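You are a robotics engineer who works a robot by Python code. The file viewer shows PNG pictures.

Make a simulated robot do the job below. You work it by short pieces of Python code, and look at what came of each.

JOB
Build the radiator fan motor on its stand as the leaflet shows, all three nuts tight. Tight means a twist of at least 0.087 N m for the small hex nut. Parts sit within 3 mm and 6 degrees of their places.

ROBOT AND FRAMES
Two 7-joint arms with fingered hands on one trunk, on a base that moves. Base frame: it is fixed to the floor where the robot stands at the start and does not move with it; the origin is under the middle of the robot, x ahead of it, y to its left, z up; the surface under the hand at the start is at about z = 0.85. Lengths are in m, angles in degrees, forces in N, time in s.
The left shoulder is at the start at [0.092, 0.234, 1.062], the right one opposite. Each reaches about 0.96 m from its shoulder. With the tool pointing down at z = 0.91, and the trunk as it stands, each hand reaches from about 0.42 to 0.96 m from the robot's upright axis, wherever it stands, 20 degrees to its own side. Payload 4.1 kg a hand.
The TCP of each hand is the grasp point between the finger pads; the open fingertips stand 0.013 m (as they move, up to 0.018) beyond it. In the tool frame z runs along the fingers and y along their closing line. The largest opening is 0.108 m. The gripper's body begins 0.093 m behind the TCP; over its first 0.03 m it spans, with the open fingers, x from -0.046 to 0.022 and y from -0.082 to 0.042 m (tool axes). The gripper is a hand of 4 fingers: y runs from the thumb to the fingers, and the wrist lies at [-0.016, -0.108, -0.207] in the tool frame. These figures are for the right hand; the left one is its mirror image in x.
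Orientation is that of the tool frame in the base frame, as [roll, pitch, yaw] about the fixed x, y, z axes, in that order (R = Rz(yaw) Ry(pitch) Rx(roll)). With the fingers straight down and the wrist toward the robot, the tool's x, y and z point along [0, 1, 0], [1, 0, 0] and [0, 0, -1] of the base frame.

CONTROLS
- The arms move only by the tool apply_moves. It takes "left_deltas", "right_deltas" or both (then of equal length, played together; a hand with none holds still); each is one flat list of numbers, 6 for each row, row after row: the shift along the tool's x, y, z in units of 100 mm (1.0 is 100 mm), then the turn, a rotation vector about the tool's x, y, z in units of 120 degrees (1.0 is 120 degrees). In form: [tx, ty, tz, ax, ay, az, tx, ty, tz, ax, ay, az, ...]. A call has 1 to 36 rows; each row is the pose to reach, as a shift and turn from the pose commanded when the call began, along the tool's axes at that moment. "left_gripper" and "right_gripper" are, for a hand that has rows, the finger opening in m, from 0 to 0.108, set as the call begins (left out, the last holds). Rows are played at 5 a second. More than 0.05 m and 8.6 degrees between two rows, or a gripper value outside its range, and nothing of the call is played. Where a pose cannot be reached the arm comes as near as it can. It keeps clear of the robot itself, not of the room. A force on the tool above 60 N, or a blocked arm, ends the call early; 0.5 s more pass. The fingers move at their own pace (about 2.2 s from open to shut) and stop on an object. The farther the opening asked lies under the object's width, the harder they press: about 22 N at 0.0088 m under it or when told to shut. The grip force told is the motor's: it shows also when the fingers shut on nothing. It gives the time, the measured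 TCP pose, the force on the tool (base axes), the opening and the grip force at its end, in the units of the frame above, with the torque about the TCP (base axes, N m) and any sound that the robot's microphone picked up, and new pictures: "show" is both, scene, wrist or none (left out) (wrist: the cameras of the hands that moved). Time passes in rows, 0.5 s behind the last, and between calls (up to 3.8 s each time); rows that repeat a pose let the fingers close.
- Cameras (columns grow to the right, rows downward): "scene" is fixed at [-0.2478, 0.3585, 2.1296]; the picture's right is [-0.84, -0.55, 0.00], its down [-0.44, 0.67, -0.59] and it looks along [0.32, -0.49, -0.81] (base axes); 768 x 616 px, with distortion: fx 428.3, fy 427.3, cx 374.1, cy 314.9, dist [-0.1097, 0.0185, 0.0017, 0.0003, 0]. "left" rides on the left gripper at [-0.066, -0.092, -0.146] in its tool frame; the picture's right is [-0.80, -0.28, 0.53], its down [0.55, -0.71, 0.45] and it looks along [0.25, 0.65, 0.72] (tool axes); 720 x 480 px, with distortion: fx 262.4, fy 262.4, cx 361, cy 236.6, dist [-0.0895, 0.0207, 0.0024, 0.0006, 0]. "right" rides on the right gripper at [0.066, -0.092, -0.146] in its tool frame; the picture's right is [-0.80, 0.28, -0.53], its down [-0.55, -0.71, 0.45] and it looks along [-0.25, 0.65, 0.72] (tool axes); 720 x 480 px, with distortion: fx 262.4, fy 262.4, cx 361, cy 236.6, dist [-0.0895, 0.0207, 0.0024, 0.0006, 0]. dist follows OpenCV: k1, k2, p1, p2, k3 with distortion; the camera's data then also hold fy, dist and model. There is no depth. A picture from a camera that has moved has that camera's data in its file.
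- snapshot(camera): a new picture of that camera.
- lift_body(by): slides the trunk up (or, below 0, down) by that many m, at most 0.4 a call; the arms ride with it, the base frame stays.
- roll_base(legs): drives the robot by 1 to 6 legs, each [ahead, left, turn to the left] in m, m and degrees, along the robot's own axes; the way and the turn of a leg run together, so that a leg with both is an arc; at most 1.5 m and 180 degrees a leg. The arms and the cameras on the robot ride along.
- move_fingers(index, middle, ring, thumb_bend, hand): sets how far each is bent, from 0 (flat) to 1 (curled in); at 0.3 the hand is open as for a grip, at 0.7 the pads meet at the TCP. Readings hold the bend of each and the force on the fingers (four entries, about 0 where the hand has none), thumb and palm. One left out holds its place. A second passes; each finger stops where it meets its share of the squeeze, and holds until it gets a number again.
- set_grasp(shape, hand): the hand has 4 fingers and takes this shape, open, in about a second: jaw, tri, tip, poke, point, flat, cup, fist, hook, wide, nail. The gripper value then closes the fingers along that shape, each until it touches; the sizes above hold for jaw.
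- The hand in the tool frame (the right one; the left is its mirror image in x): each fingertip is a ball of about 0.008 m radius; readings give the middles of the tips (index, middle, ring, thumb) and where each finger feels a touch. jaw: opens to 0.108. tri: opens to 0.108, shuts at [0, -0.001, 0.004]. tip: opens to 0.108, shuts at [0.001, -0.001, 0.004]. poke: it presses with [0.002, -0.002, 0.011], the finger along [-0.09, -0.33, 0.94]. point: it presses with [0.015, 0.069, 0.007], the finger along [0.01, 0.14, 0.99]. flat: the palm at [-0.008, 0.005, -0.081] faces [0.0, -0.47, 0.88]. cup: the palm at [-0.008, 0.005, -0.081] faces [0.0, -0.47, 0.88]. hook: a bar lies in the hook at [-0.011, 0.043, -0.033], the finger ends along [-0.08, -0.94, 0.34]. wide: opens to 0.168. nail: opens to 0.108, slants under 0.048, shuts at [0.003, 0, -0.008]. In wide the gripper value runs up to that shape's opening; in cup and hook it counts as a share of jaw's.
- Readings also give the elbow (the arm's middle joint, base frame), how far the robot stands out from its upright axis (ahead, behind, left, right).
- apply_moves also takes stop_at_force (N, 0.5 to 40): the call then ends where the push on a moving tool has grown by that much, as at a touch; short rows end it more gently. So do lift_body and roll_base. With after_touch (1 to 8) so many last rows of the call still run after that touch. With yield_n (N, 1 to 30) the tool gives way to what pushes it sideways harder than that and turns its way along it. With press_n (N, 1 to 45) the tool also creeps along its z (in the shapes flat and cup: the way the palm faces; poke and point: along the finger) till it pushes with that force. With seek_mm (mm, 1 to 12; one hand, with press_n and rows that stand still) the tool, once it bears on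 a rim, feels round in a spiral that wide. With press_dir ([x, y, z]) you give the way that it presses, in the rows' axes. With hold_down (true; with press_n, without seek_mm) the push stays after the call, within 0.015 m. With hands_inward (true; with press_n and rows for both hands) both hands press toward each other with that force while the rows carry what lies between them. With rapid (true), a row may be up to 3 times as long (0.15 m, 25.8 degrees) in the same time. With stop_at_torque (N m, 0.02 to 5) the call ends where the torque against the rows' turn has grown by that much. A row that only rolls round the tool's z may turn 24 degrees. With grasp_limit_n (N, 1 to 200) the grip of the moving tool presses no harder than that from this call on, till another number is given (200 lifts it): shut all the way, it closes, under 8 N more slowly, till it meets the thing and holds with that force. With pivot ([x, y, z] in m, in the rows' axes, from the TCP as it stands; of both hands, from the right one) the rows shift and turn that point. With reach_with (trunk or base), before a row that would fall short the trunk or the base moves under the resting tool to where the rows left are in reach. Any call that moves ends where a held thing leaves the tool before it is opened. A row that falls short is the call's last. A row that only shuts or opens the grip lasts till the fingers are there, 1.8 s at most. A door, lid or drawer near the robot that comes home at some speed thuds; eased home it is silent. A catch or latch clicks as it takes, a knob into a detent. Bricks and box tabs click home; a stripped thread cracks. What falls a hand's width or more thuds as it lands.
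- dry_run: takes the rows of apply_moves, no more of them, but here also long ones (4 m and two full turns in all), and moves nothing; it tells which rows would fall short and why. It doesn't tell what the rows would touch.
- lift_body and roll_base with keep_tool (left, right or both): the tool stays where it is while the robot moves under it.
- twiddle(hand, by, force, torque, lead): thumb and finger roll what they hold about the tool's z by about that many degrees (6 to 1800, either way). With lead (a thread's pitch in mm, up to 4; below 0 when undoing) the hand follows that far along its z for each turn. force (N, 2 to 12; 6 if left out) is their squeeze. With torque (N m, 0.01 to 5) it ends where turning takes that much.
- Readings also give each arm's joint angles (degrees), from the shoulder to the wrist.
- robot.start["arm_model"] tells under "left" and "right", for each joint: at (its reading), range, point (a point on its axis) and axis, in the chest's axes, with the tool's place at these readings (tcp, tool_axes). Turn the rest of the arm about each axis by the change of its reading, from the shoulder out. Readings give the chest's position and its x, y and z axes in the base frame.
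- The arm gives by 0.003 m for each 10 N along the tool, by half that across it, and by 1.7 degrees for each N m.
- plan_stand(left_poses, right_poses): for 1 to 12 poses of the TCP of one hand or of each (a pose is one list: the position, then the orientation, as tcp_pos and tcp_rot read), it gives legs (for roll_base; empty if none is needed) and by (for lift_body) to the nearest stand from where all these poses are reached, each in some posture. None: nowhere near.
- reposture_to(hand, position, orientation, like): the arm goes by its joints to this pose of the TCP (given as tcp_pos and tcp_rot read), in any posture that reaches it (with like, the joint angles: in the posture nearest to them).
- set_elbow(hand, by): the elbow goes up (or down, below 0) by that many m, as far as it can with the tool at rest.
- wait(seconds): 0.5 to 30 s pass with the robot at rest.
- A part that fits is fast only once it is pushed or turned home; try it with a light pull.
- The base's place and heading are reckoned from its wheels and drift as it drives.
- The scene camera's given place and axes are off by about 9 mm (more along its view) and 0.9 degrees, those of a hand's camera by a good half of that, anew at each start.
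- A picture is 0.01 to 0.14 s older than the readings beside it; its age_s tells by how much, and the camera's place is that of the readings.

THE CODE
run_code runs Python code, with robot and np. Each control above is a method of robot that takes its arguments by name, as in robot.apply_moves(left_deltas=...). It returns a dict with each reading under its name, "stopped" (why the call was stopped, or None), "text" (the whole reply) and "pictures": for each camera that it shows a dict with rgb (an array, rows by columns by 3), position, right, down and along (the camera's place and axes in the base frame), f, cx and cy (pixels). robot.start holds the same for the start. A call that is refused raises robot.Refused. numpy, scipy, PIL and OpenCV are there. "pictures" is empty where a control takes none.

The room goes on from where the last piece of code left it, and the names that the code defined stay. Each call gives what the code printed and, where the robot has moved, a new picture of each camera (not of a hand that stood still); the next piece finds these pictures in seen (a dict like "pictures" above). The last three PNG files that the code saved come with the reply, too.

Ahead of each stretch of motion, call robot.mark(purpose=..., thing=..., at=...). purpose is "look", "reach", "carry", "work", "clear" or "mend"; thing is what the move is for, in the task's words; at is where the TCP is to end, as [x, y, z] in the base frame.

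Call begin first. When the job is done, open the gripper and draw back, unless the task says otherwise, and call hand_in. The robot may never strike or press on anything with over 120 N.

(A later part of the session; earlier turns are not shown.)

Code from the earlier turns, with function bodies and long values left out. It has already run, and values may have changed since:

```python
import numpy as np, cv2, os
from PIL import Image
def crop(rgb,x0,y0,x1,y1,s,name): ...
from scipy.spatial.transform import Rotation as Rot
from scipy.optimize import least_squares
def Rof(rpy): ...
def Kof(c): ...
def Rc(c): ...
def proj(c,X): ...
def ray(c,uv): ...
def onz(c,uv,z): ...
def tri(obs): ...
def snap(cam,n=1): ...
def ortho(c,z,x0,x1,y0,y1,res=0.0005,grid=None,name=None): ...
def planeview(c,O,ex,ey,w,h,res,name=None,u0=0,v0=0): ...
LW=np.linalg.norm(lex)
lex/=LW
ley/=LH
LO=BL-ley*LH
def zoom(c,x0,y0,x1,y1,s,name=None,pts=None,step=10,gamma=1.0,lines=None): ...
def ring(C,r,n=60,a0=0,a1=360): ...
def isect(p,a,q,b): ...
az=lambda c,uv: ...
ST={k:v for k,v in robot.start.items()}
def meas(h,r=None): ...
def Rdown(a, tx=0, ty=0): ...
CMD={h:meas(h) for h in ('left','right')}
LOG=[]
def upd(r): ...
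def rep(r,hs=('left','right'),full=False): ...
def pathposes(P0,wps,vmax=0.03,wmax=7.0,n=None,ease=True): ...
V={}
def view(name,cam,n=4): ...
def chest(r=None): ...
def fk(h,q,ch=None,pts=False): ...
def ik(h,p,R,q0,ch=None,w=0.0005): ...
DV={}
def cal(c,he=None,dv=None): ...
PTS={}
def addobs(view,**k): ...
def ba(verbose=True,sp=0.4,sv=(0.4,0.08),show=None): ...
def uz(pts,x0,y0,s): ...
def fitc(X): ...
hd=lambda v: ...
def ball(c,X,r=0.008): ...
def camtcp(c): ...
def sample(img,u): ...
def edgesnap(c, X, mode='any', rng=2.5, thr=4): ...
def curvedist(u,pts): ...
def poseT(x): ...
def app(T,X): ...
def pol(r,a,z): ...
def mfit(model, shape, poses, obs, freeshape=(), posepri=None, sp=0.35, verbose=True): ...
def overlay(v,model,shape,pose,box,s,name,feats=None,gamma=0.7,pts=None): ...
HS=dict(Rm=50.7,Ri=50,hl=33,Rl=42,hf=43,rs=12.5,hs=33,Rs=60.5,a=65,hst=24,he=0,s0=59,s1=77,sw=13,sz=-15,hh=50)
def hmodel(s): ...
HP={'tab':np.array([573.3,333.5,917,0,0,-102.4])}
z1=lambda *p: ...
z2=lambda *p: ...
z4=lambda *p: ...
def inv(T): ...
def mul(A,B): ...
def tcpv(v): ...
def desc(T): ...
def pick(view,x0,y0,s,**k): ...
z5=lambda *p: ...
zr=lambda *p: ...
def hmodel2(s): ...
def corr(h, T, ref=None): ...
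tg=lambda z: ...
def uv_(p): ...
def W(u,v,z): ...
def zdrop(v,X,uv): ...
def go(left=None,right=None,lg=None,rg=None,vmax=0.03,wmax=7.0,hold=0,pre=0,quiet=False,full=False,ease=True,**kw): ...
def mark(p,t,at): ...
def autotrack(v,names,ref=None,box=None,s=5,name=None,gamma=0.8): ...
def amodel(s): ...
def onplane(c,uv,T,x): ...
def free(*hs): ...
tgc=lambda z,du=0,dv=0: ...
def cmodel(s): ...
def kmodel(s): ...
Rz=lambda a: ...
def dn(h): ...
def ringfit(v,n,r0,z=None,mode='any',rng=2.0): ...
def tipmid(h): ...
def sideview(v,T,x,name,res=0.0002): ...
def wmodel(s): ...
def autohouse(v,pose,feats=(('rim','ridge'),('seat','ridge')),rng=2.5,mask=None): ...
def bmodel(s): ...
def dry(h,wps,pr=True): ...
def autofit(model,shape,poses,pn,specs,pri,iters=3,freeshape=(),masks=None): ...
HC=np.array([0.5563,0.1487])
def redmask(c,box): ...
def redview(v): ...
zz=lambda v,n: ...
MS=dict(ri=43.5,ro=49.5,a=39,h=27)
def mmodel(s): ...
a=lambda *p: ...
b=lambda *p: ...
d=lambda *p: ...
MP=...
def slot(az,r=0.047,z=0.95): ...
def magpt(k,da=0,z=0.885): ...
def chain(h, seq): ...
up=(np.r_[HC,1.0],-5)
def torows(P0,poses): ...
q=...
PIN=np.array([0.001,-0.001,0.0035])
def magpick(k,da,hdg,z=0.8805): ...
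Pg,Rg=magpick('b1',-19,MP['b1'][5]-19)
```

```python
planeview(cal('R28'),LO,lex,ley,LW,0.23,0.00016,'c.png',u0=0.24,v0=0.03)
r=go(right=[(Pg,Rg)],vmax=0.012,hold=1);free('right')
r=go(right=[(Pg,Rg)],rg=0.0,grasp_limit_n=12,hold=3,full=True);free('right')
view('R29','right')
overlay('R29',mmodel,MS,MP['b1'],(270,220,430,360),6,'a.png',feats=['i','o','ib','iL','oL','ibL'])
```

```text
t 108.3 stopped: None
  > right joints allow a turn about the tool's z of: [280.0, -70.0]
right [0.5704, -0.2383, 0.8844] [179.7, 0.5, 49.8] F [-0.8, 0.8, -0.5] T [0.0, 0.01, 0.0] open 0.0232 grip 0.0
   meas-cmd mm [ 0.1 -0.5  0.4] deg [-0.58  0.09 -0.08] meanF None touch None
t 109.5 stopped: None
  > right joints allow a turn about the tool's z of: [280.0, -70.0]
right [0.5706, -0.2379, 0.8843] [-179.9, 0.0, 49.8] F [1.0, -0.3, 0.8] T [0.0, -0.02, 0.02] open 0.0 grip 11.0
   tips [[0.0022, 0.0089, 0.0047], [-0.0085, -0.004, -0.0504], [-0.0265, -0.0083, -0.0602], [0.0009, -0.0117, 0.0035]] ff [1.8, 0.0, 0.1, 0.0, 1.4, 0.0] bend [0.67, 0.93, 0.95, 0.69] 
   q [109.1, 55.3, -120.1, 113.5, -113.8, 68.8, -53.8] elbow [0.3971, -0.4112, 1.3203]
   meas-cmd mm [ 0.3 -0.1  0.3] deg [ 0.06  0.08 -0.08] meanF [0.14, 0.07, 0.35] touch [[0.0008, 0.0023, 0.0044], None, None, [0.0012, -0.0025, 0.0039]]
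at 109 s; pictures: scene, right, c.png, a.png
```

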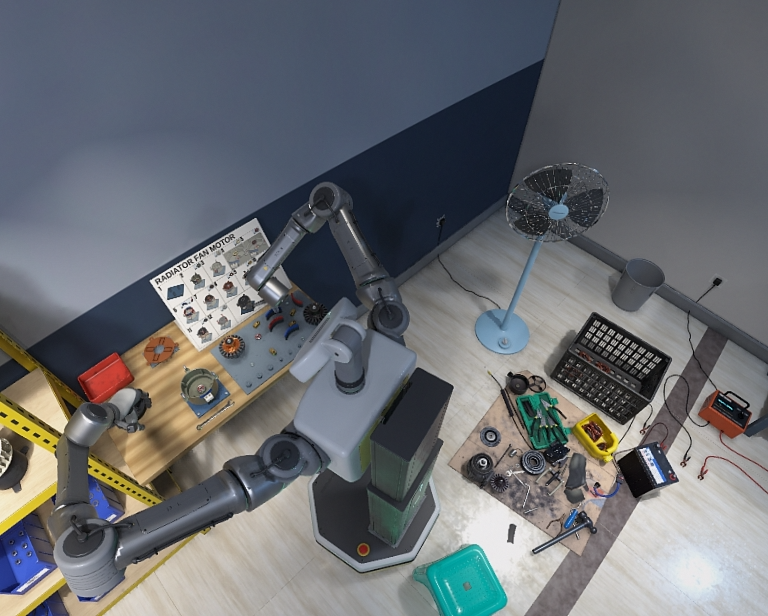

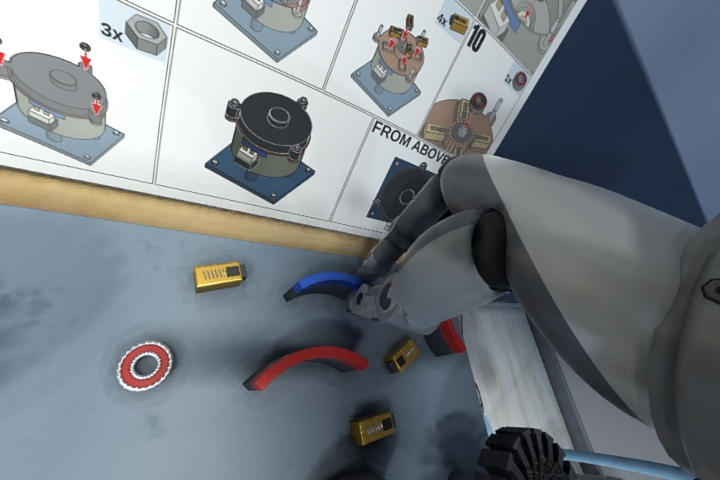

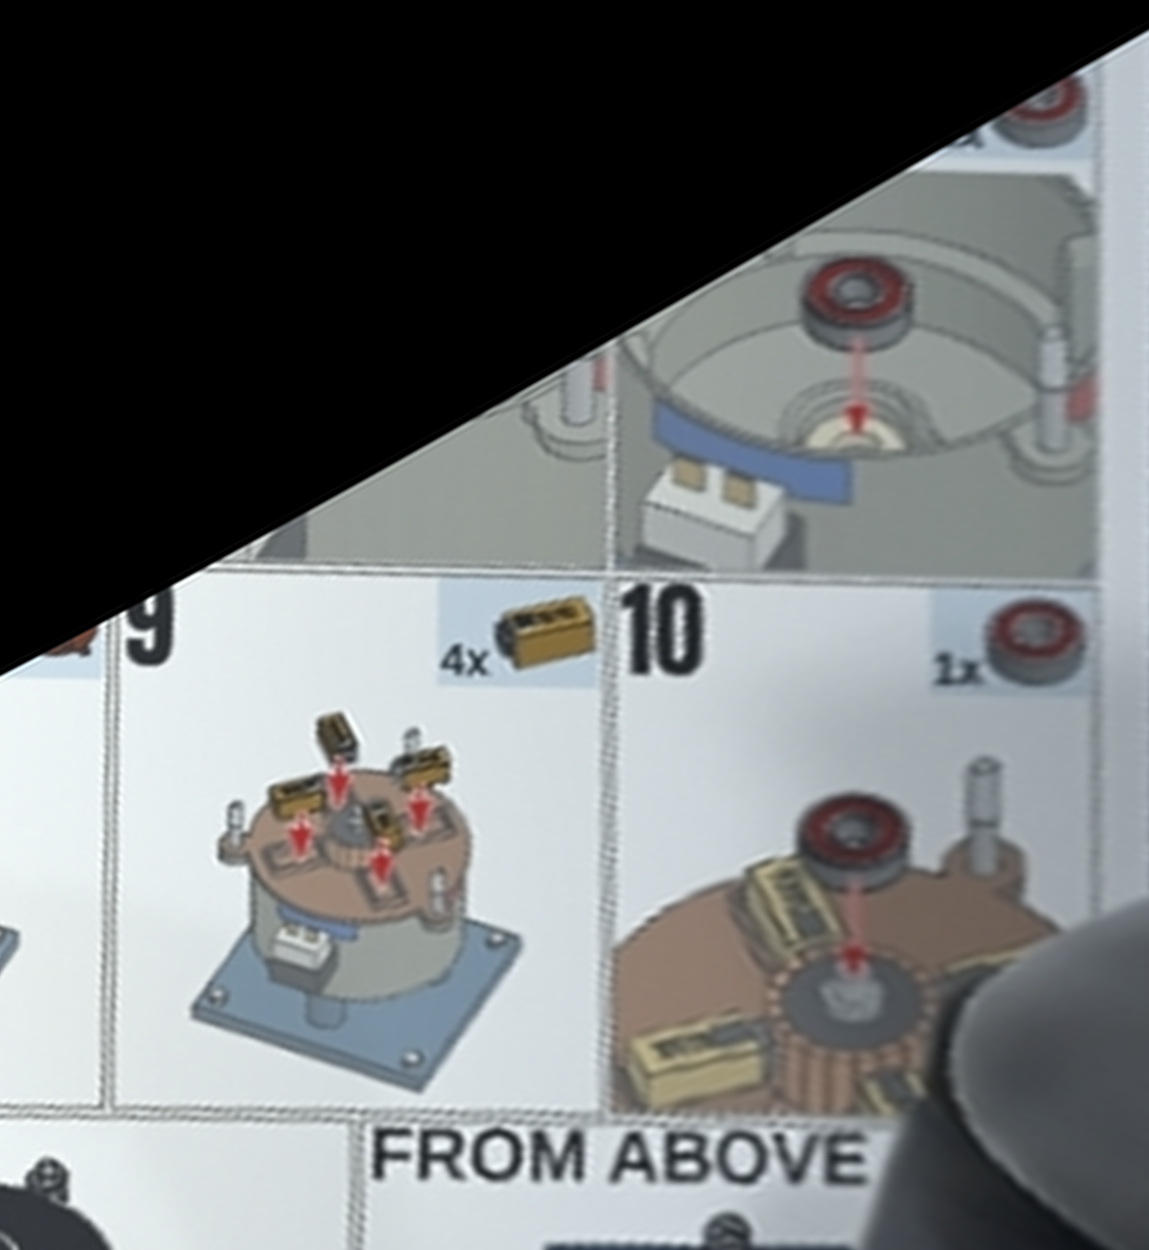

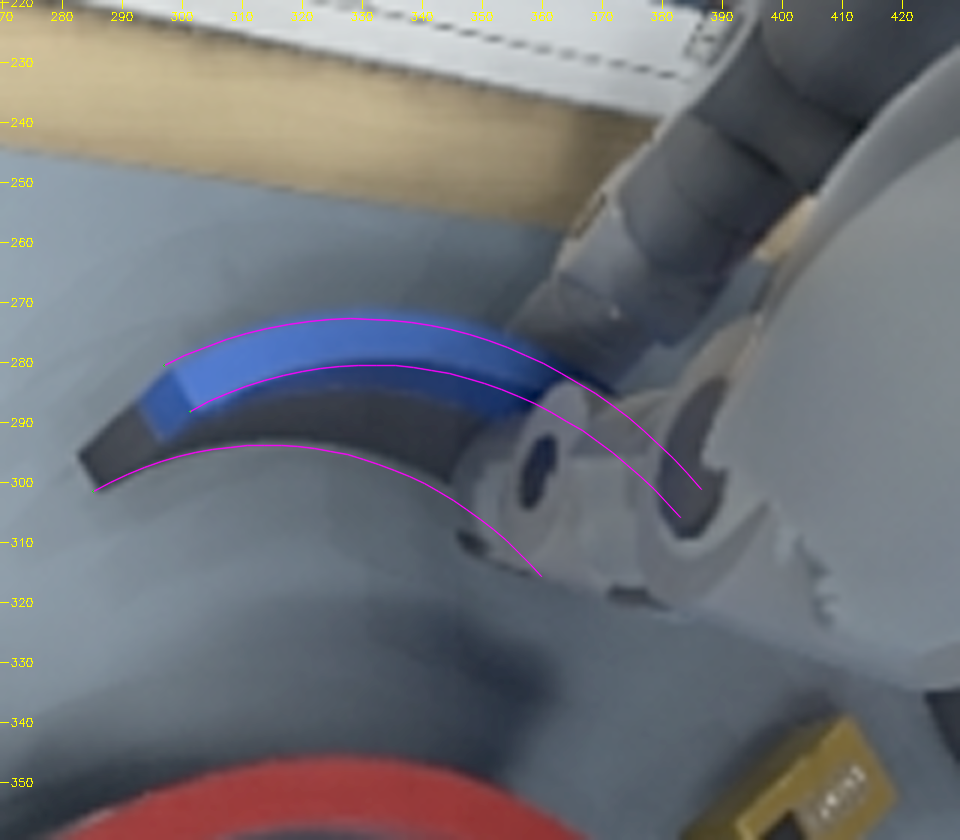

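```python
Tm=mul(inv(meas('right')),poseT(MP['b1']))
HM=lambda az,z,dr=0:poseT([HC[0]*1000+dr*np.cos(np.radians(az)),HC[1]*1000+dr*np.sin(np.radians(az)),z,0,0,az])
mark('carry','blue magnet',mul(HM(-12.6,950),inv(Tm))[0])
p,R=CMD['right']
r=go(right=[(p+[0,0,0.04],R)],vmax=0.015,pre=1,full=True);free('right')
view('R30','right');T=mul(meas('right'),Tm);MP['h']=np.r_[T[0]*1000,0,0,hd(T[1][:,0])]
overlay('R30',mmodel,MS,MP['h'],(270,240,400,340),7,'a.png',feats=['i','o','ib','iL','oL','ibL'])
```

```text
t 111.0 stopped: None
  > right joints allow a turn about the tool's z of: [270.0, -60.0]
right [0.5707, -0.2378, 0.9238] [-179.9, -0.1, 49.9] F [0.3, -0.3, -0.3] T [-0.04, 0.01, -0.01] open 0.0011 grip 12.2
   tips [[0.0005, 0.0068, 0.0034], [-0.0086, -0.0025, -0.0629], [-0.0277, -0.0044, -0.0713], [0.0012, -0.0086, 0.0027]] ff [11.1, 0.0, 0.1, 0.0, 11.1, 0.1] bend [0.7, 1.0, 1.0, 0.69] 
   q [113.1, 58.3, -118.9, 114.3, -109.5, 70.3, -58.3] elbow [0.3783, -0.4213, 1.3444]
   meas-cmd mm [ 0.1  0.1 -0.5] deg [ 0.08 -0.06  0.1 ] meanF None touch [[0.001, 0.0009, 0.0046], None, None, [0.0009, -0.0031, 0.0029]]
at 111 s; pictures: scene, right, a.png
```

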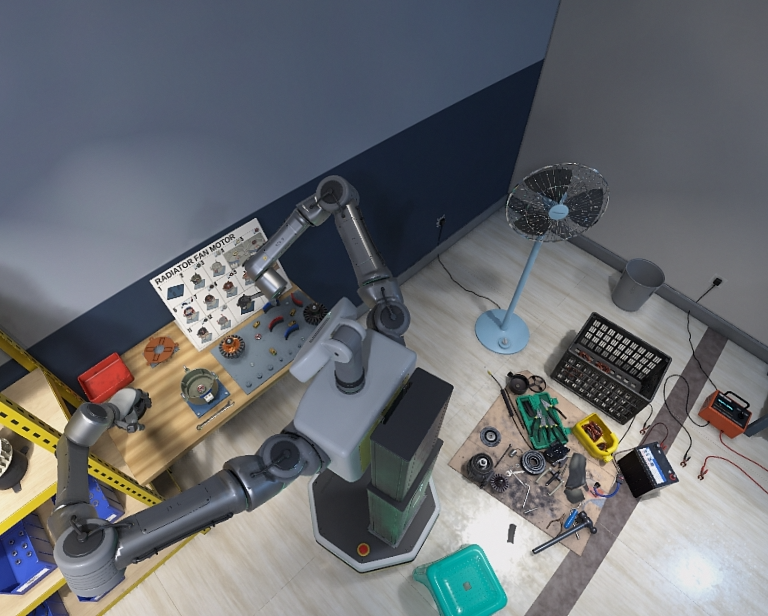

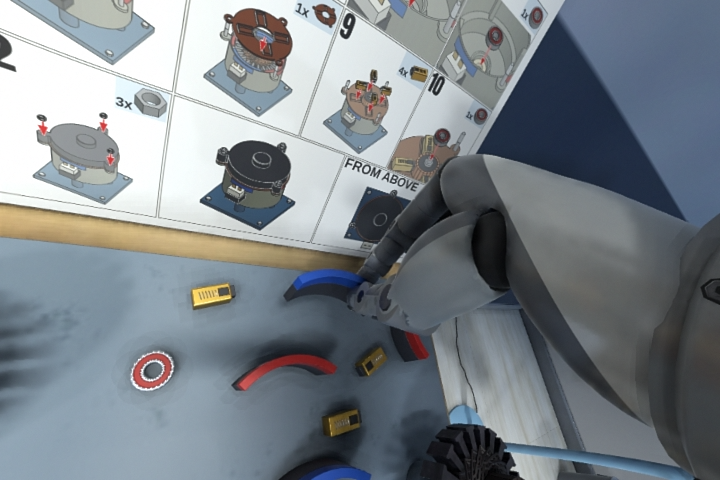

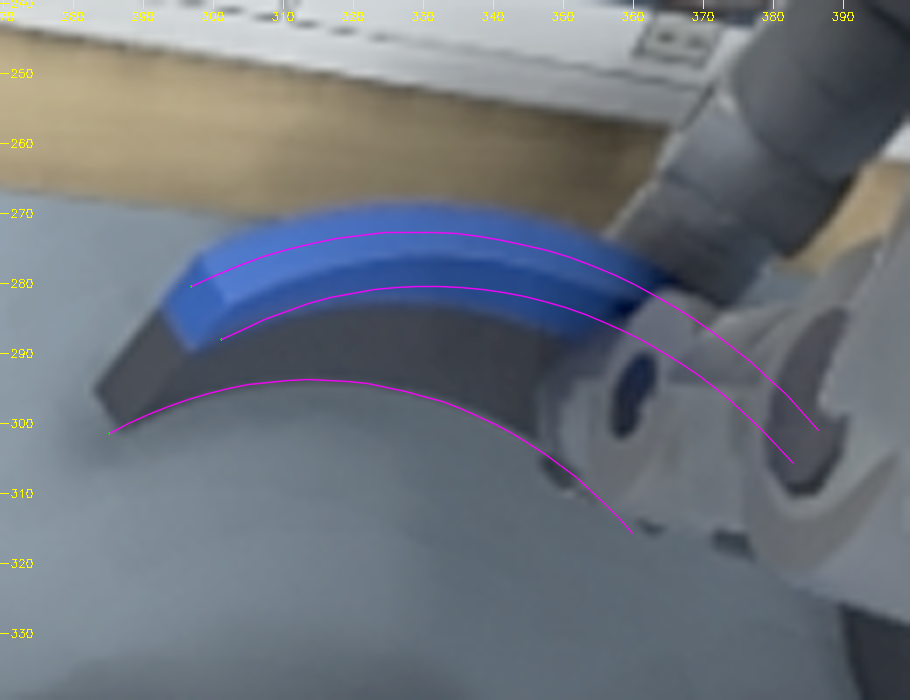

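```python
def magfit(pn,obs,T0,pinch=None,sig=(3,3,3,10,10,10)):
    rv=Rot.from_matrix(T0[1]@Rz(-hd(T0[1][:,0]))).as_rotvec()
    MP[pn]=np.r_[T0[0]*1000,np.degrees(rv[:2]),hd(T0[1][:,0])]
    mfit(mmodel,MS,MP,obs,posepri={pn:(MP[pn].copy(),list(sig))})
    return poseT(MP[pn])
def pinchinfo(h,T):
    p,R=meas(h)
    for t in ST.get(h+'_touch',[]):
        if t:
            x=T[1].T@(p+R@np.array(t)-T[0]);print('  touch r %.1f ang %.1f z %.1f'%(np.hypot(*x[:2])*1000,hd(x),x[2]*1000))
a=lambda *p:uz(p,270,240,7)
T=magfit('h',[('R30','h','oL',a((198,253))[0]),('R30','h','iL',a((229,303))[0]),('R30','h','obL',a((93,390))[0]),('R30','h','ibL',a((122,433))[0]),('R30','h','o',a((260,223),(340,204),(420,199),(500,207),(590,235),(650,262))),('R30','h','i',a((290,275),(370,257),(450,257),(530,271),(600,298))),('R30','h','ib',a((190,402),(280,385),(370,388),(450,408),(520,440)))],mul(meas('right'),Tm),sig=(8,8,2,10,10,10))
pinchinfo('right',T);Tm=mul(inv(meas('right')),T)
tgt=lambda z,dr=0:mul(HM(-12.6,z,dr),inv(Tm));print(desc(tgt(972,-3)))
p,R=CMD['right']
r=go(right=[((0.565,-0.16,0.99),Rdown(-37)),(tgt(1005,-8)[0]+[-0.004,-0.04,0],tgt(1005)[1]),tgt(990,-5),tgt(971,-3)],vmax=0.028,hold=1,full=True);free('right')
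view('R31','right');view('L31','left');DV['L31']=DV['L14'];V['L31']['tcp']=V['L14']['tcp']
T=mul(meas('right'),Tm)
def drawT(v,items,box,s,name=None,gamma=0.7):
    c=cal(v);L=[];P=[]
    for model,shape,T,feats in items:
        M=model(shape)
        for f in feats:
            u=proj(c,app(T,M[f]/1000));(P if u.ndim==1 else L).append(u)
    return zoom(c,*box,s,name,pts=P or None,lines=L,gamma=gamma)
it=[(mmodel,MS,T,['o','ib','iL','oL','obL','ibR','iR','oR']),(hmodel2,HS,poseT(HP['st']),['rim','studB','studC'])]
drawT('R31',it,(215,225,405,425),6,'a.png');drawT('L31',it,(350,100,480,230),8,'b.png')
```

```text
R30 oL 2 [-0.1 -0.4]
   R30 iL 2 [ 0.1 -0.5]
   R30 obL 2 [-0.1 -0.1]
   R30 ibL 2 [-0.3  0.1]
   R30 o 6 mean 0.63 rms 0.65
   R30 i 5 mean -0.44 rms 0.61
   R30 ib 5 mean -0.12 rms 0.27
h [ 537.18 -207.22  928.97    1.26    7.07  -21.31] +- [0.54 1.02 1.35 0.46 0.39 0.51]
  touch r 47.0 ang -19.2 z -4.7
  touch r 42.9 ang -19.5 z -3.5
(array([0.5915, 0.1242, 0.9717]), array([173.9,  -3.7,  58.8]))
t 115.3 stopped: None
  > right joints allow a turn about the tool's z of: [290.0, -80.0]
right [0.5894, 0.1238, 0.9707] [174.1, -4.1, 59.0] F [0.2, -0.8, -0.4] T [-0.03, 0.04, -0.01] open 0.0016 grip 12.4
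   tips [[0.0005, 0.0068, 0.0034], [-0.0086, -0.0025, -0.0629], [-0.0277, -0.0044, -0.0713], [0.0012, -0.0086, 0.0027]] ff [10.8, 0.0, 0.0, 0.0, 10.8, 0.0] bend [0.7, 1.0, 1.0, 0.69] 
   q [120.2, 13.4, -104.0, 81.6, -96.1, 80.0, -55.6] elbow [0.4193, -0.1212, 1.3364]
   meas-cmd mm [-2.1 -0.4  0. ] deg [ 0.47 -0.02  0.2 ] meanF None touch [[0.0007, 0.0017, 0.0043], None, None, [0.0002, -0.0029, 0.0021]]
at 115 s; pictures: scene, right, a.png, b.png
```

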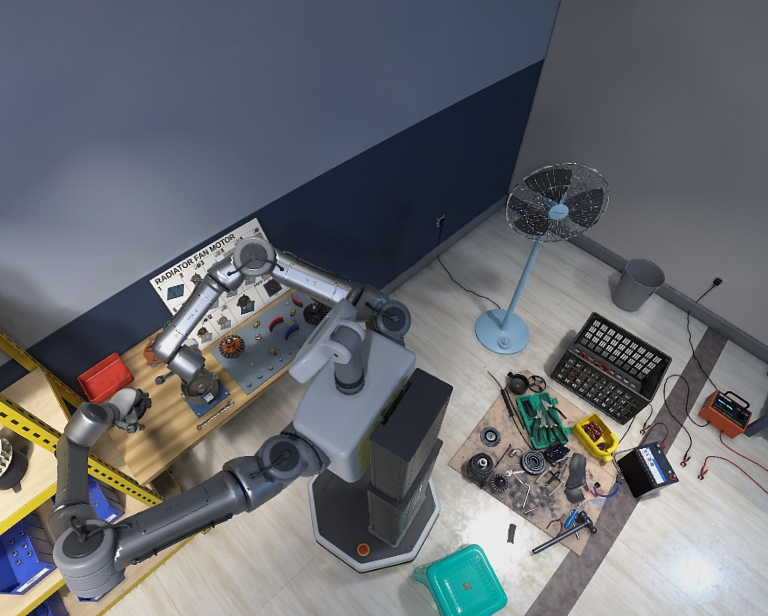

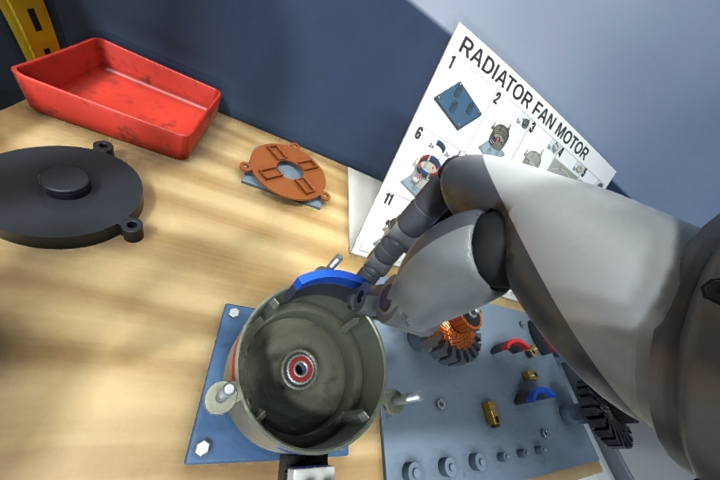

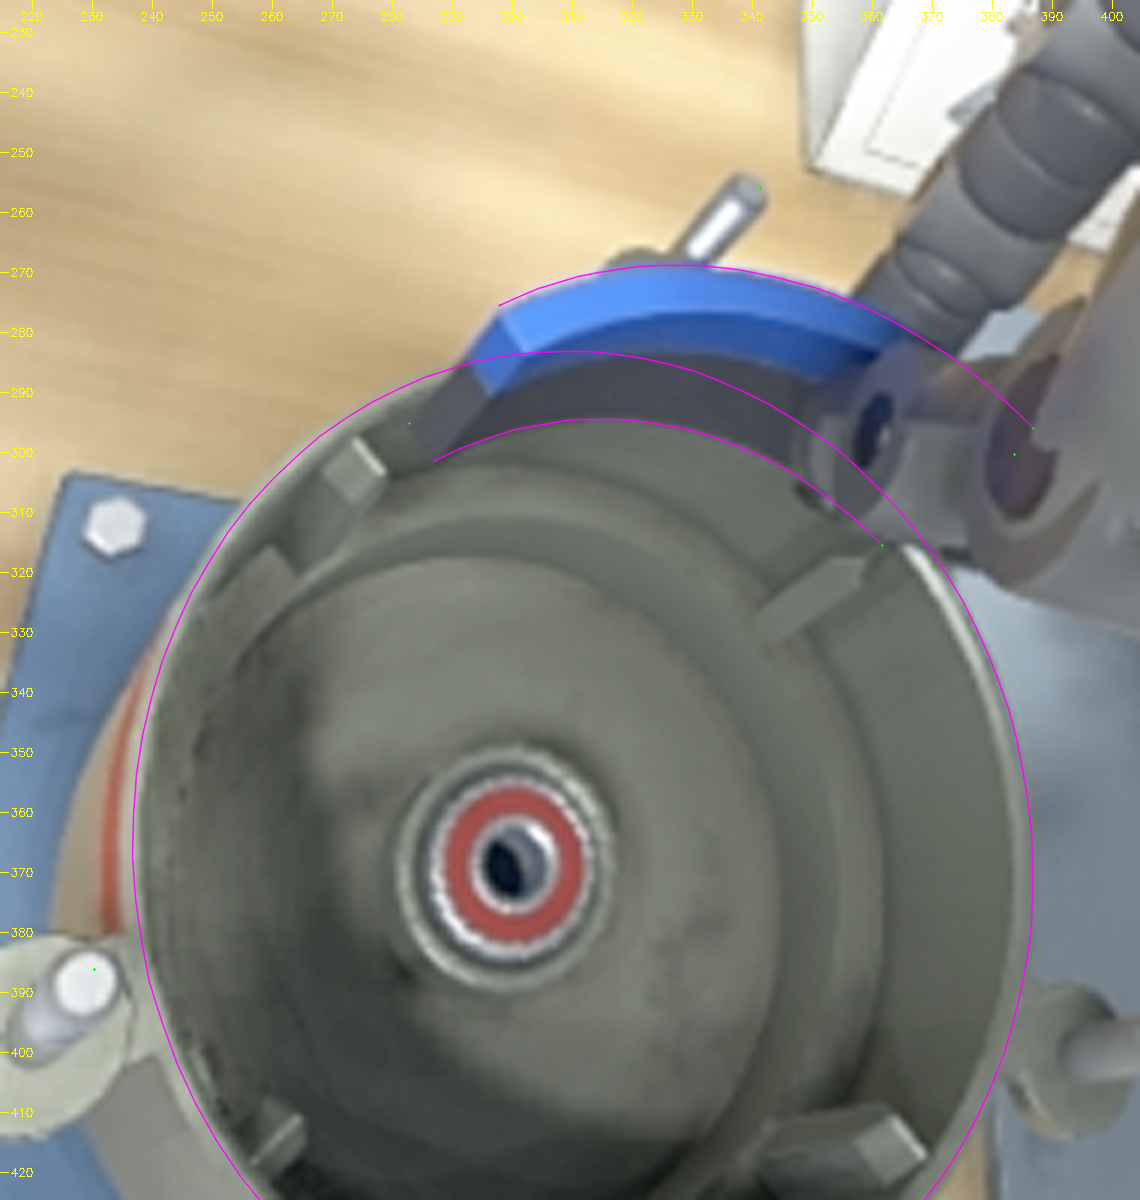

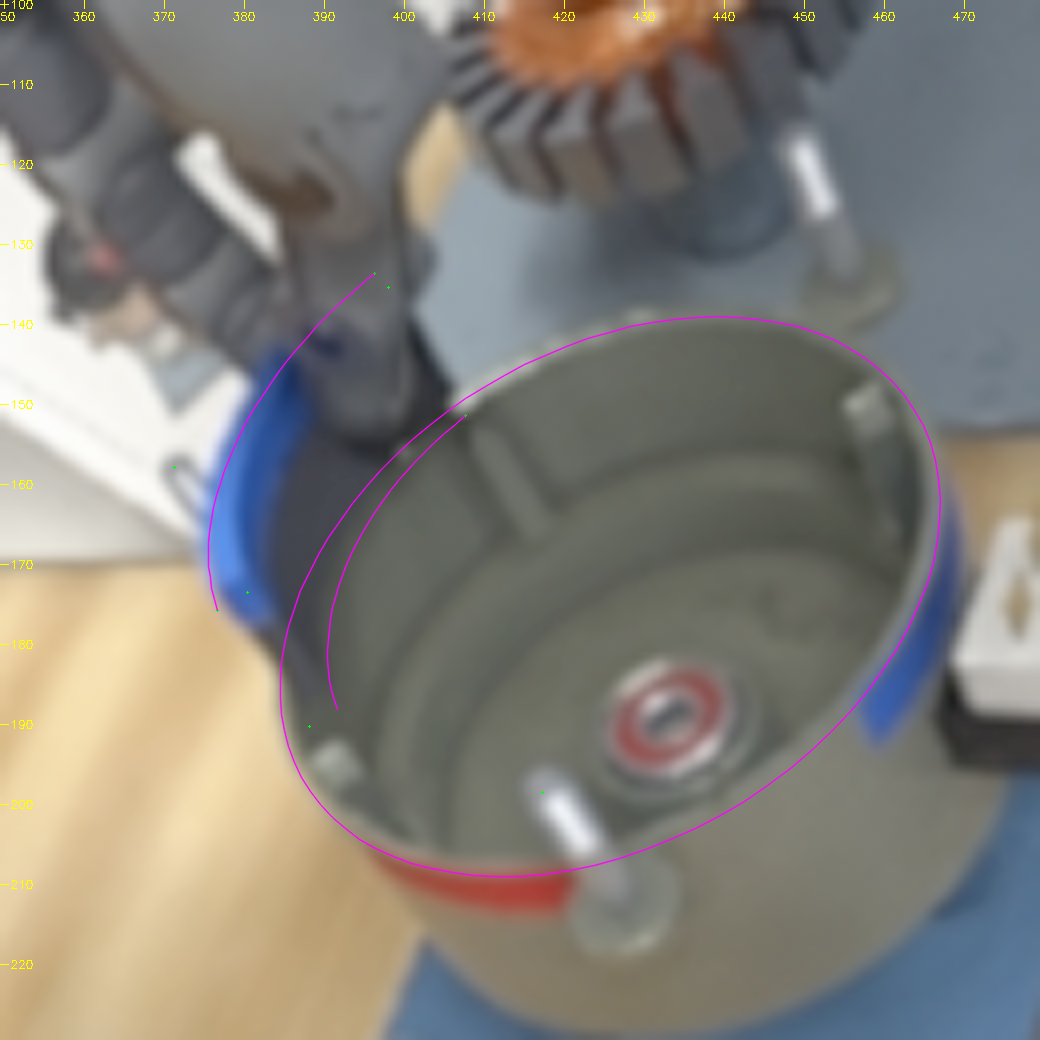

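```python
def hmodel3(s):
    M=hmodel2(s);M['bro']=ring((0,0,-36),9.65,40);M['bri']=ring((0,0,-36),5.76,30);M['rimi']=ring((0,0,0),50.3,90);M['rimo']=ring((0,0,0),53.2,90);return M
def align(v,obs,sv=(1.0,0.12),auto=True,verbose=True):
    T=poseT(HP['st']);M=hmodel3(HS);dv=DV.get(v,np.zeros(6)).copy();obs=list(obs)
    for it in range(2):
        ob=list(obs)
        if auto and (it or not obs):
            vr=redview(v);DV[vr]=dv
            u=edgesnap(cal(vr),app(T,M['bro']/1000),'-',2.0,30)
            if len(u)>10: ob.append(('bro',u))
        def res(x,det=False):
            c=cal(V[v],None,x);out=[]
            for f,uv in ob:
                u=proj(c,app(T,M[f]/1000));uv=np.array(uv,float)
                if u.ndim==1:e=u-uv.ravel();w=1
                else: e=curvedist(u,uv.reshape(-1,2));w=min(1,np.sqrt(8/len(e)))
                if det: print('  ',v,f,np.round(e,1) if len(e)<3 else 'mean %.2f rms %.2f'%(e.mean(),np.sqrt((e**2).mean())))
                e=e/0.35;out.append(w*np.sign(e)*np.sqrt(8*(np.sqrt(1+e*e/4)-1)+1e-18))
            return np.concatenate(out+[x/np.array([sv[0]]*3+[sv[1]]*3)])
        dv=least_squares(res,dv).x
    if verbose: res(dv,True)
    DV[v]=dv;print(v,'dv',np.round(dv,2))
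def magfit(obs,T0,hv,h='right',sig=(5,5,3,10,10,10),verbose=True):
    # hv: view whose corrected TCP carries the touches
    tp=tcpv(hv);tt=[np.array(t) for t in ST.get(h+'_touch',[]) if t];mid=app(tp,np.mean(tt,0)) if len(tt)==2 else None
    rv=Rot.from_matrix(T0[1]@Rz(-hd(T0[1][:,0]))).as_rotvec();x0=np.r_[T0[0]*1000,np.degrees(rv[:2]),hd(T0[1][:,0])]
    M=mmodel(MS);cams={o[0]:cal(o[0]) for o in obs};pc=np.array([(MS['ri']+MS['ro'])/2000,0,0])
    def res(x,det=False):
        T=poseT(x);out=[]
        for v,f,uv in obs:
            u=proj(cams[v],app(T,M[f]/1000));uv=np.array(uv,float)
            if u.ndim==1:e=u-uv.ravel();w=1
            else: e=curvedist(u,uv.reshape(-1,2));w=min(1,np.sqrt(6/len(e)))
            if det: print('  ',v,f,np.round(e,1) if len(e)<3 else 'mean %.2f rms %.2f'%(e.mean(),np.sqrt((e**2).mean())))
            e=e/0.4;out.append(w*np.sign(e)*np.sqrt(8*(np.sqrt(1+e*e/4)-1)+1e-18))
        if mid is not None:
            y=T[1].T@(mid-T[0])*1000;out.append([(np.hypot(*y[:2])-(MS['ri']+MS['ro'])/2)/0.6])
            if det: print('   pinch r %.1f ang %.1f z %.1f'%(np.hypot(*y[:2]),hd(y),y[2]))
        out.append((app(T,pc)-app(T0,pc))*1000/np.array(sig[:3]));out.append((x[3:]-x0[3:])/np.array(sig[3:]))
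        return np.concatenate(out)
    s=least_squares(res,x0);sd=np.sqrt(np.diag(np.linalg.pinv(s.jac.T@s.jac)))
    if verbose: res(s.x,True)
    print('magnet',np.round(s.x,2),'+-',np.round(sd,2));return poseT(s.x)
def maginfo(T,az):
    M=mmodel(MS)
    for f in ('obL','obR','ibL','ibR'):
        X=app(T,M[f]/1000);d=X[:2]-HC;print('  ',f,'r %.1f ang %.1f z %.1f'%(np.linalg.norm(d)*1000,(hd(d)-az+180)%360-180,X[2]*1000))
    X=app(T,[MS['ro']/1000,0,-MS['h']/1000]);print('   mid r %.1f'%(np.linalg.norm(X[:2]-HC)*1000))
MS.update(ri=44.4,ro=49.5,a=40.5)
a=lambda *p:uz(p,215,225,6);b=lambda *p:uz(p,350,100,8)
align('R31',[('studC',a((750,187))),('studB',a((86,983))),('earB',a((42,1030))),('earA',a((1078,1061))),('rim',a((400,392),(320,450),(240,540),(180,650),(146,770),(140,880),(160,1030),(215,1150),(912,552),(970,640),(1008,740),(1023,860),(1018,980),(985,1110))),('floor',a((310,610),(400,565),(490,556),(600,585),(700,670),(770,810))),('wall',a((440,466),(530,466),(630,500),(720,570),(850,740),(883,880)))])
LOBS=[('rim',uz([(146,470),(165,370),(225,275),(320,195),(420,148),(520,133),(650,165),(700,230),(712,310),(690,400),(620,490),(540,560),(340,627),(240,605),(175,550)],365,120,7)),('studB',uz([(367,545)],365,120,7)),('studC',uz([(48,270)],365,120,7)),('earB',uz([(441,648)],365,120,7)),('earA',uz([(640,103)],365,120,7))]
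align('L31',LOBS,verbose=False)
T=magfit([('R31','oL',a((500,313))),('R31','iL',a((528,353))),('R31','obL',a((407,423))),('R31','ibL',a((433,463))),('R31','o',a((560,283),(640,267),(720,267),(800,283),(870,311))),('R31','i',a((580,328),(660,313),(740,314),(810,329),(865,350))),('R31','ib',a((500,432),(580,420),(660,425),(740,446),(790,470))),
 ('L31','oL',b((207,592))),('L31','o',b((203,530),(218,450),(262,365))),('L31','i',b((238,520),(250,450),(285,385))),('L31','iL',b((243,580)))],mul(tcpv('R31'),Tm),'R31')
maginfo(T,-12.6)
```

```text
R31 studC [0.6 1.7]
   R31 studB [ 0.6 -0.1]
   R31 earB [ 0.  -0.2]
   R31 earA [-1.1 -0.2]
   R31 rim mean -0.67 rms 1.28
   R31 floor mean 0.44 rms 0.57
   R31 wall mean -1.15 rms 1.79
   R31 bro mean -0.56 rms 0.80
R31 dv [ 0.52 -0.22  1.57 -0.11  0.05 -0.12]
L31 dv [-0.21  0.9  -0.1  -0.05 -0.14 -0.04]
   R31 oL [-0.2 -0.6]
   R31 iL [-0.2 -0. ]
   R31 obL [0.2 0. ]
   R31 ibL [-0.1 -0.1]
   R31 o mean 0.21 rms 0.25
   R31 i mean 0.04 rms 0.16
   R31 ib mean 0.02 rms 0.24
   L31 oL [0.5 0.3]
   L31 o mean 0.10 rms 0.21
   L31 i mean -0.61 rms 0.61
   L31 iL [-0.1 -0.5]
   pinch r 46.3 ang -20.4 z -5.9
magnet [551.39 149.96 974.06   0.02  -1.41 -13.24] +- [0.29 0.4  0.46 0.41 0.31 0.39]
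   obL r 46.5 ang 43.6 z 946.0
   obR r 46.1 ang -44.4 z 945.6
   ibL r 41.4 ang 44.1 z 945.8
   ibR r 41.0 ang -44.8 z 945.5
   mid r 45.1
at 115 s; pictures: none, as the robot has not moved
```

```python
Tm=mul(inv(tcpv('R31')),T)
def magtg(v,az,z,dr=0,h='right'):
    Tt=mul(HM(az,z,dr),inv(Tm));m=V[v]['tcp'];t=tcpv(v)
    return Tt[0]+(m[0]-t[0]),m[1]@t[1].T@Tt[1]
def magnow(v,h='right'):
    m=V[v]['tcp'];t=tcpv(v);p,R=meas(h);return mul((p-(m[0]-t[0]),t[1]@m[1].T@R),Tm)
r=go(right=[magtg('R31',-12.6,969,-1.2),magtg('R31',-12.6,963,-0.7),magtg('R31',-12.6,949,-0.2)],vmax=0.003,ease=False,stop_at_force=3,full=True)
T=magnow('R31');print(desc(T));maginfo(T,-12.6)
view('R32','right');view('L32','left');DV['L32']=DV['L31'];V['L32']['tcp']=V['L14']['tcp'];DV['R32']=DV['R31']
it=[(mmodel,MS,T,['o','iL','oL','iR','oR'])]
Image.fromarray(np.hstack([drawT('R32',it,(265,235,395,345),5),drawT('L32',it,(360,125,460,235),5)])).save('a.png')
```

```text
t 118.1 stopped: stopped in row 10 (right hand): the force on the tool changed by as much as was asked; the commanded pose now lies on the row's line, as far along as the tool got
  > right joints allow a turn about the tool's z of: [290.0, -80.0]
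  > stopped in row 10 (right hand): the force on the tool changed by as much as was asked; the commanded pose now lies on the row's line, as far along as the tool got
right [0.5971, 0.122, 0.9461] [175.0, -3.3, 59.4] F [1.6, -0.5, 1.1] T [-0.03, 0.05, -0.01] open 0.0019 grip 12.1
   tips [[0.0017, 0.0058, 0.0038], [-0.0086, -0.0025, -0.0629], [-0.0277, -0.0044, -0.0713], [0.0012, -0.0086, 0.0027]] ff [12.8, 0.1, 0.0, 0.0, 10.7, 0.0] bend [0.7, 1.0, 1.0, 0.69] 
   q [117.8, 12.2, -105.0, 80.2, -97.3, 78.6, -56.2] elbow [0.4273, -0.1215, 1.3181]
   meas-cmd mm [0. 0. 0.] deg [0. 0. 0.] meanF None touch [[0.0007, 0.0017, 0.005], None, None, [0.0008, -0.0022, 0.003]]
(array([0.5589, 0.1479, 0.9502]), array([ -0.1,  -0.3, -12.8]))
   obL r 51.5 ang 38.0 z 921.0
   obR r 51.9 ang -38.9 z 921.2
   ibL r 46.4 ang 37.7 z 921.0
   ibR r 46.8 ang -38.7 z 921.2
   mid r 52.4
at 118 s; pictures: scene, right, a.png
```

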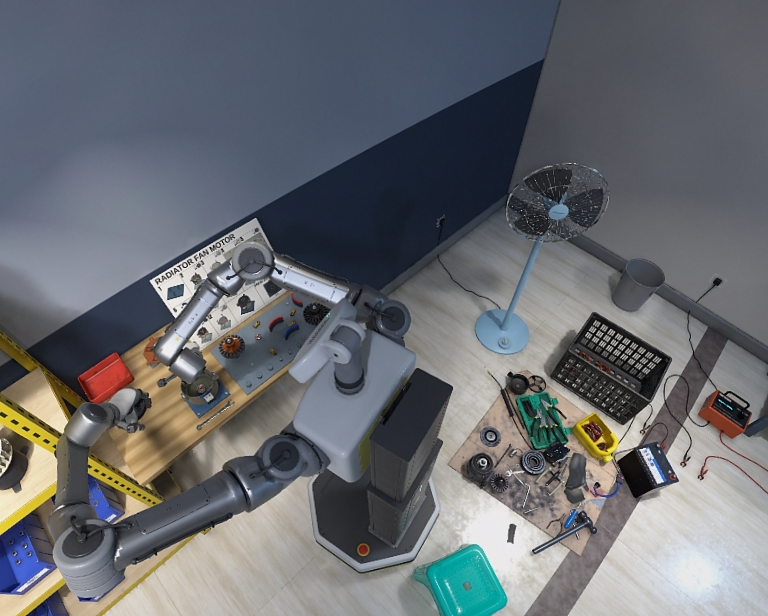

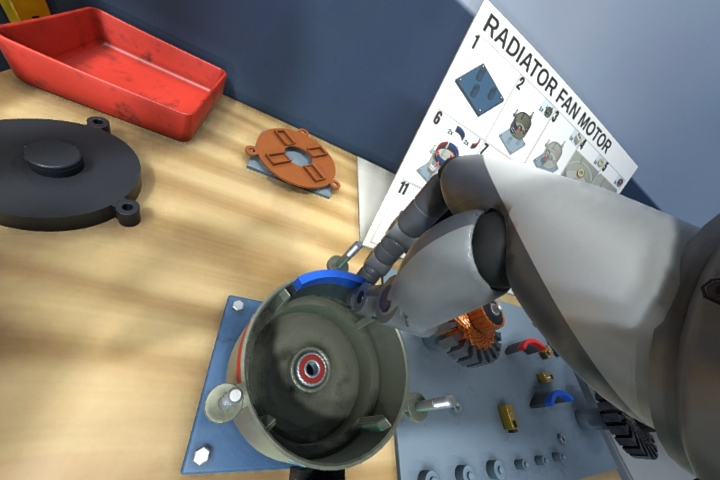

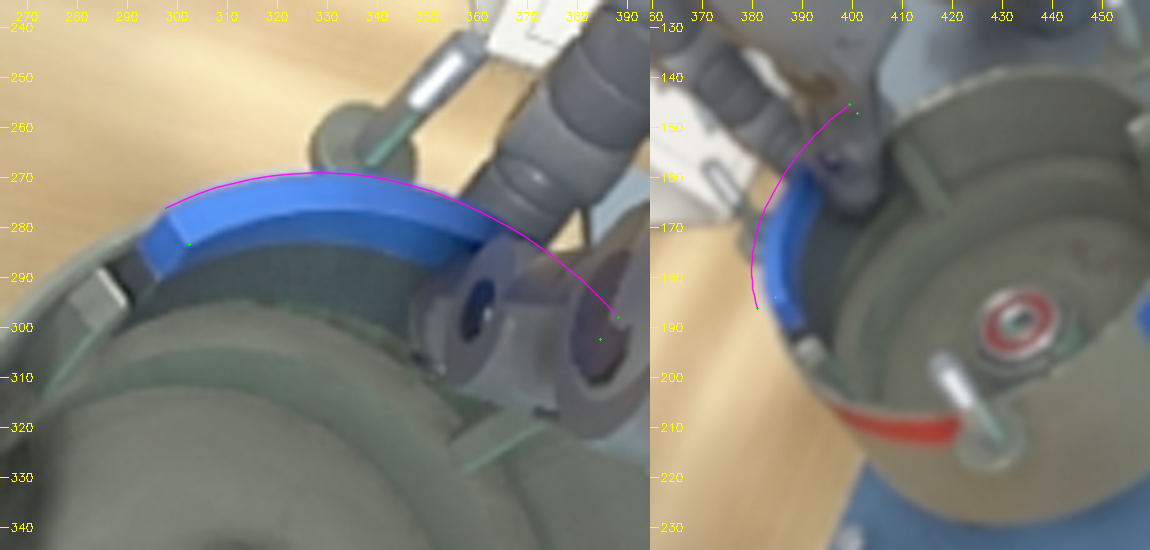

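```python
def track(v0,v1,X,half=9,rng=6):
    # follow static 3D points from view v0 into v1 by plane-warped template matching
    c0,c1=cal(v0),cal(v1);out={}
    for n,P in X.items():
        g=np.arange(-half,half+1)*0.0007;gs=np.arange(-half-rng,half+rng+1)*0.0007
        def patch(c,g):
            G=np.stack(list(np.meshgrid(P[0]+g,P[1]+g,indexing='ij'))+[np.full((len(g),len(g)),P[2])],-1);u=proj(c,G).astype(np.float32)
            if u.min()<1 or u[...,0].max()>718 or u[...,1].max()>478: return None
            return cv2.remap(c['rgb'],u[...,0],u[...,1],cv2.INTER_CUBIC).astype(np.float32)
        A,B=patch(c0,g),patch(c1,gs)
        if A is None or B is None: continue
        m=cv2.matchTemplate(B,A,cv2.TM_CCOEFF_NORMED);i,j=np.unravel_index(m.argmax(),m.shape)
        if m.max()<0.8 or i in(0,m.shape[0]-1) or j in(0,m.shape[1]-1): continue
        sub=lambda a,b,c:(a-c)/(2*(a-2*b+c))
        d=np.array([i-rng+sub(*m[i-1:i+2,j]),j-rng+sub(*m[i,j-1:j+2]),0])*0.0007
        out[n]=(proj(c1,P+d),d[:2]*1000,m.max())
    return out
STAT={n:PTS[n] for n in ('scrBL','scrFL','scrFR','scrBR','peg1','peg3','covear','cov0','bpL','bpR','nutB','leafBL','plFL','plBL')}
STAT['brg']=np.r_[HC,0.901]
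for k,v in track('R31','R32',STAT).items(): print(k,np.round(v[1],1),round(v[2],2))
for n in ('R31','R32'):
    c=V[n];p,R=camtcp(c);print(n,'pic-based minus reading',np.round((p-c['tcp'][0])*1000,1),np.round(np.degrees(Rot.from_matrix(R@c['tcp'][1].T).as_rotvec()),2))
print('commanded end',magtg('R31',-12.6,949,-0.2)[0],'read',meas('right')[0])
for l in LOG[-2:]: print(l['chest position'],l['chest axes'],l['robot x, y, heading'],fk('right',l['right_joint angles'],chest(l))[0]-np.array(l['right_tcp_pos']))
```

```text
scrBL [ 2.3 -1.2] 0.96
covear [ 2.8 -0.9] 0.98
cov0 [ 3.1 -0.9] 0.96
bpL [ 2.3 -1.2] 0.89
bpR [ 2.9 -1.7] 0.95
plBL [ 2.2 -1. ] 0.97
brg [ 2.1 -1.3] 0.95
R31 pic-based minus reading [-0.3 -1.2  0.9] [ 0.05 -0.01 -0.11]
R32 pic-based minus reading [-1.8 -0.3  0.4] [ 0.04 -0.19 -0.1 ]
commanded end [0.5943 0.123  0.9447] read [0.5971 0.122  0.9461]
[0.0046, 0.0023, 1.1449] [[1.0, 0.0, -0.0038], [-0.0001, 1.0, -0.0025], [0.0038, 0.0025, 1.0]] [-0.0012, -0.0002, -0.1] [-0.0027 -0.0012  0.0037]
[0.0048, 0.0023, 1.1449] [[1.0, 0.0, -0.0039], [0.0, 1.0, -0.0024], [0.0039, 0.0024, 1.0]] [-0.0012, -0.0002, -0.1] [-0.0049  0.0001  0.0028]
at 118 s; pictures: none, as the robot has not moved
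```

```python
import re,ast
def drytips(h,row):
    r=robot.dry_run(**{h+'_deltas':[float(x) for x in row]})
    l=[x for x in r['text'].split('\n') if 'fingertips' in x][0];return np.array(ast.literal_eval(l[l.index('[['):])),r['text'].split('\n')[0][:60]
print(drytips('right',[0,0,0,0,0,0]));print(drytips('right',[0,0,0,0,0,0]));print(drytips('right',[0,0,0,0,0,1.5]));print(drytips('right',[5,0,0,0,0,0]))
p,R=meas('right');print(p+np.array(ST['right_fingertips'])@R.T)
```

```text
(array([[0.602, 0.122, 0.943],
       [0.582, 0.116, 1.008],
       [0.571, 0.101, 1.015],
       [0.588, 0.128, 0.943]]), 'every row is in reach')
(array([[0.602, 0.122, 0.943],
       [0.582, 0.116, 1.008],
       [0.571, 0.101, 1.015],
       [0.588, 0.128, 0.943]]), 'every row is in reach')
(array([[0.589, 0.124, 0.942],
       [0.595, 0.129, 1.01 ],
       [0.605, 0.144, 1.019],
       [0.603, 0.117, 0.944]]), 'every row is in reach')
(array([[0.855, 0.552, 0.971],
       [0.835, 0.546, 1.036],
       [0.824, 0.532, 1.043],
       [0.841, 0.559, 0.97 ]]), 'right hand would fall short: row 1 (row 1: the arm would mee')
[[0.6033 0.1205 0.9429]
 [0.584  0.1156 1.0079]
 [0.5718 0.1001 1.015 ]
 [0.5906 0.1274 0.9427]]
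at 118 s; pictures: scene
```

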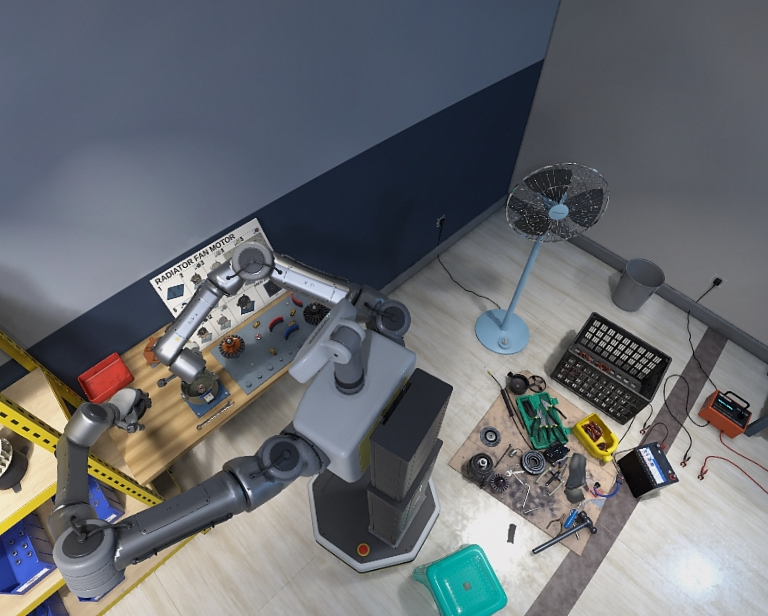

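```python
Image.fromarray(V['R32']['rgb']).resize((1440,960),Image.BICUBIC).save('r.png')
Image.fromarray(V['L32']['rgb']).resize((1440,960),Image.BICUBIC).save('l.png')
s=robot.snapshot(camera='scene');print(type(s), s.keys() if isinstance(s,dict) else '')
```

```text
<class 'dict'> dict_keys(['stopped', 'text', 'taken', 'pictures'])
at 118 s; pictures: r.png, l.png
```

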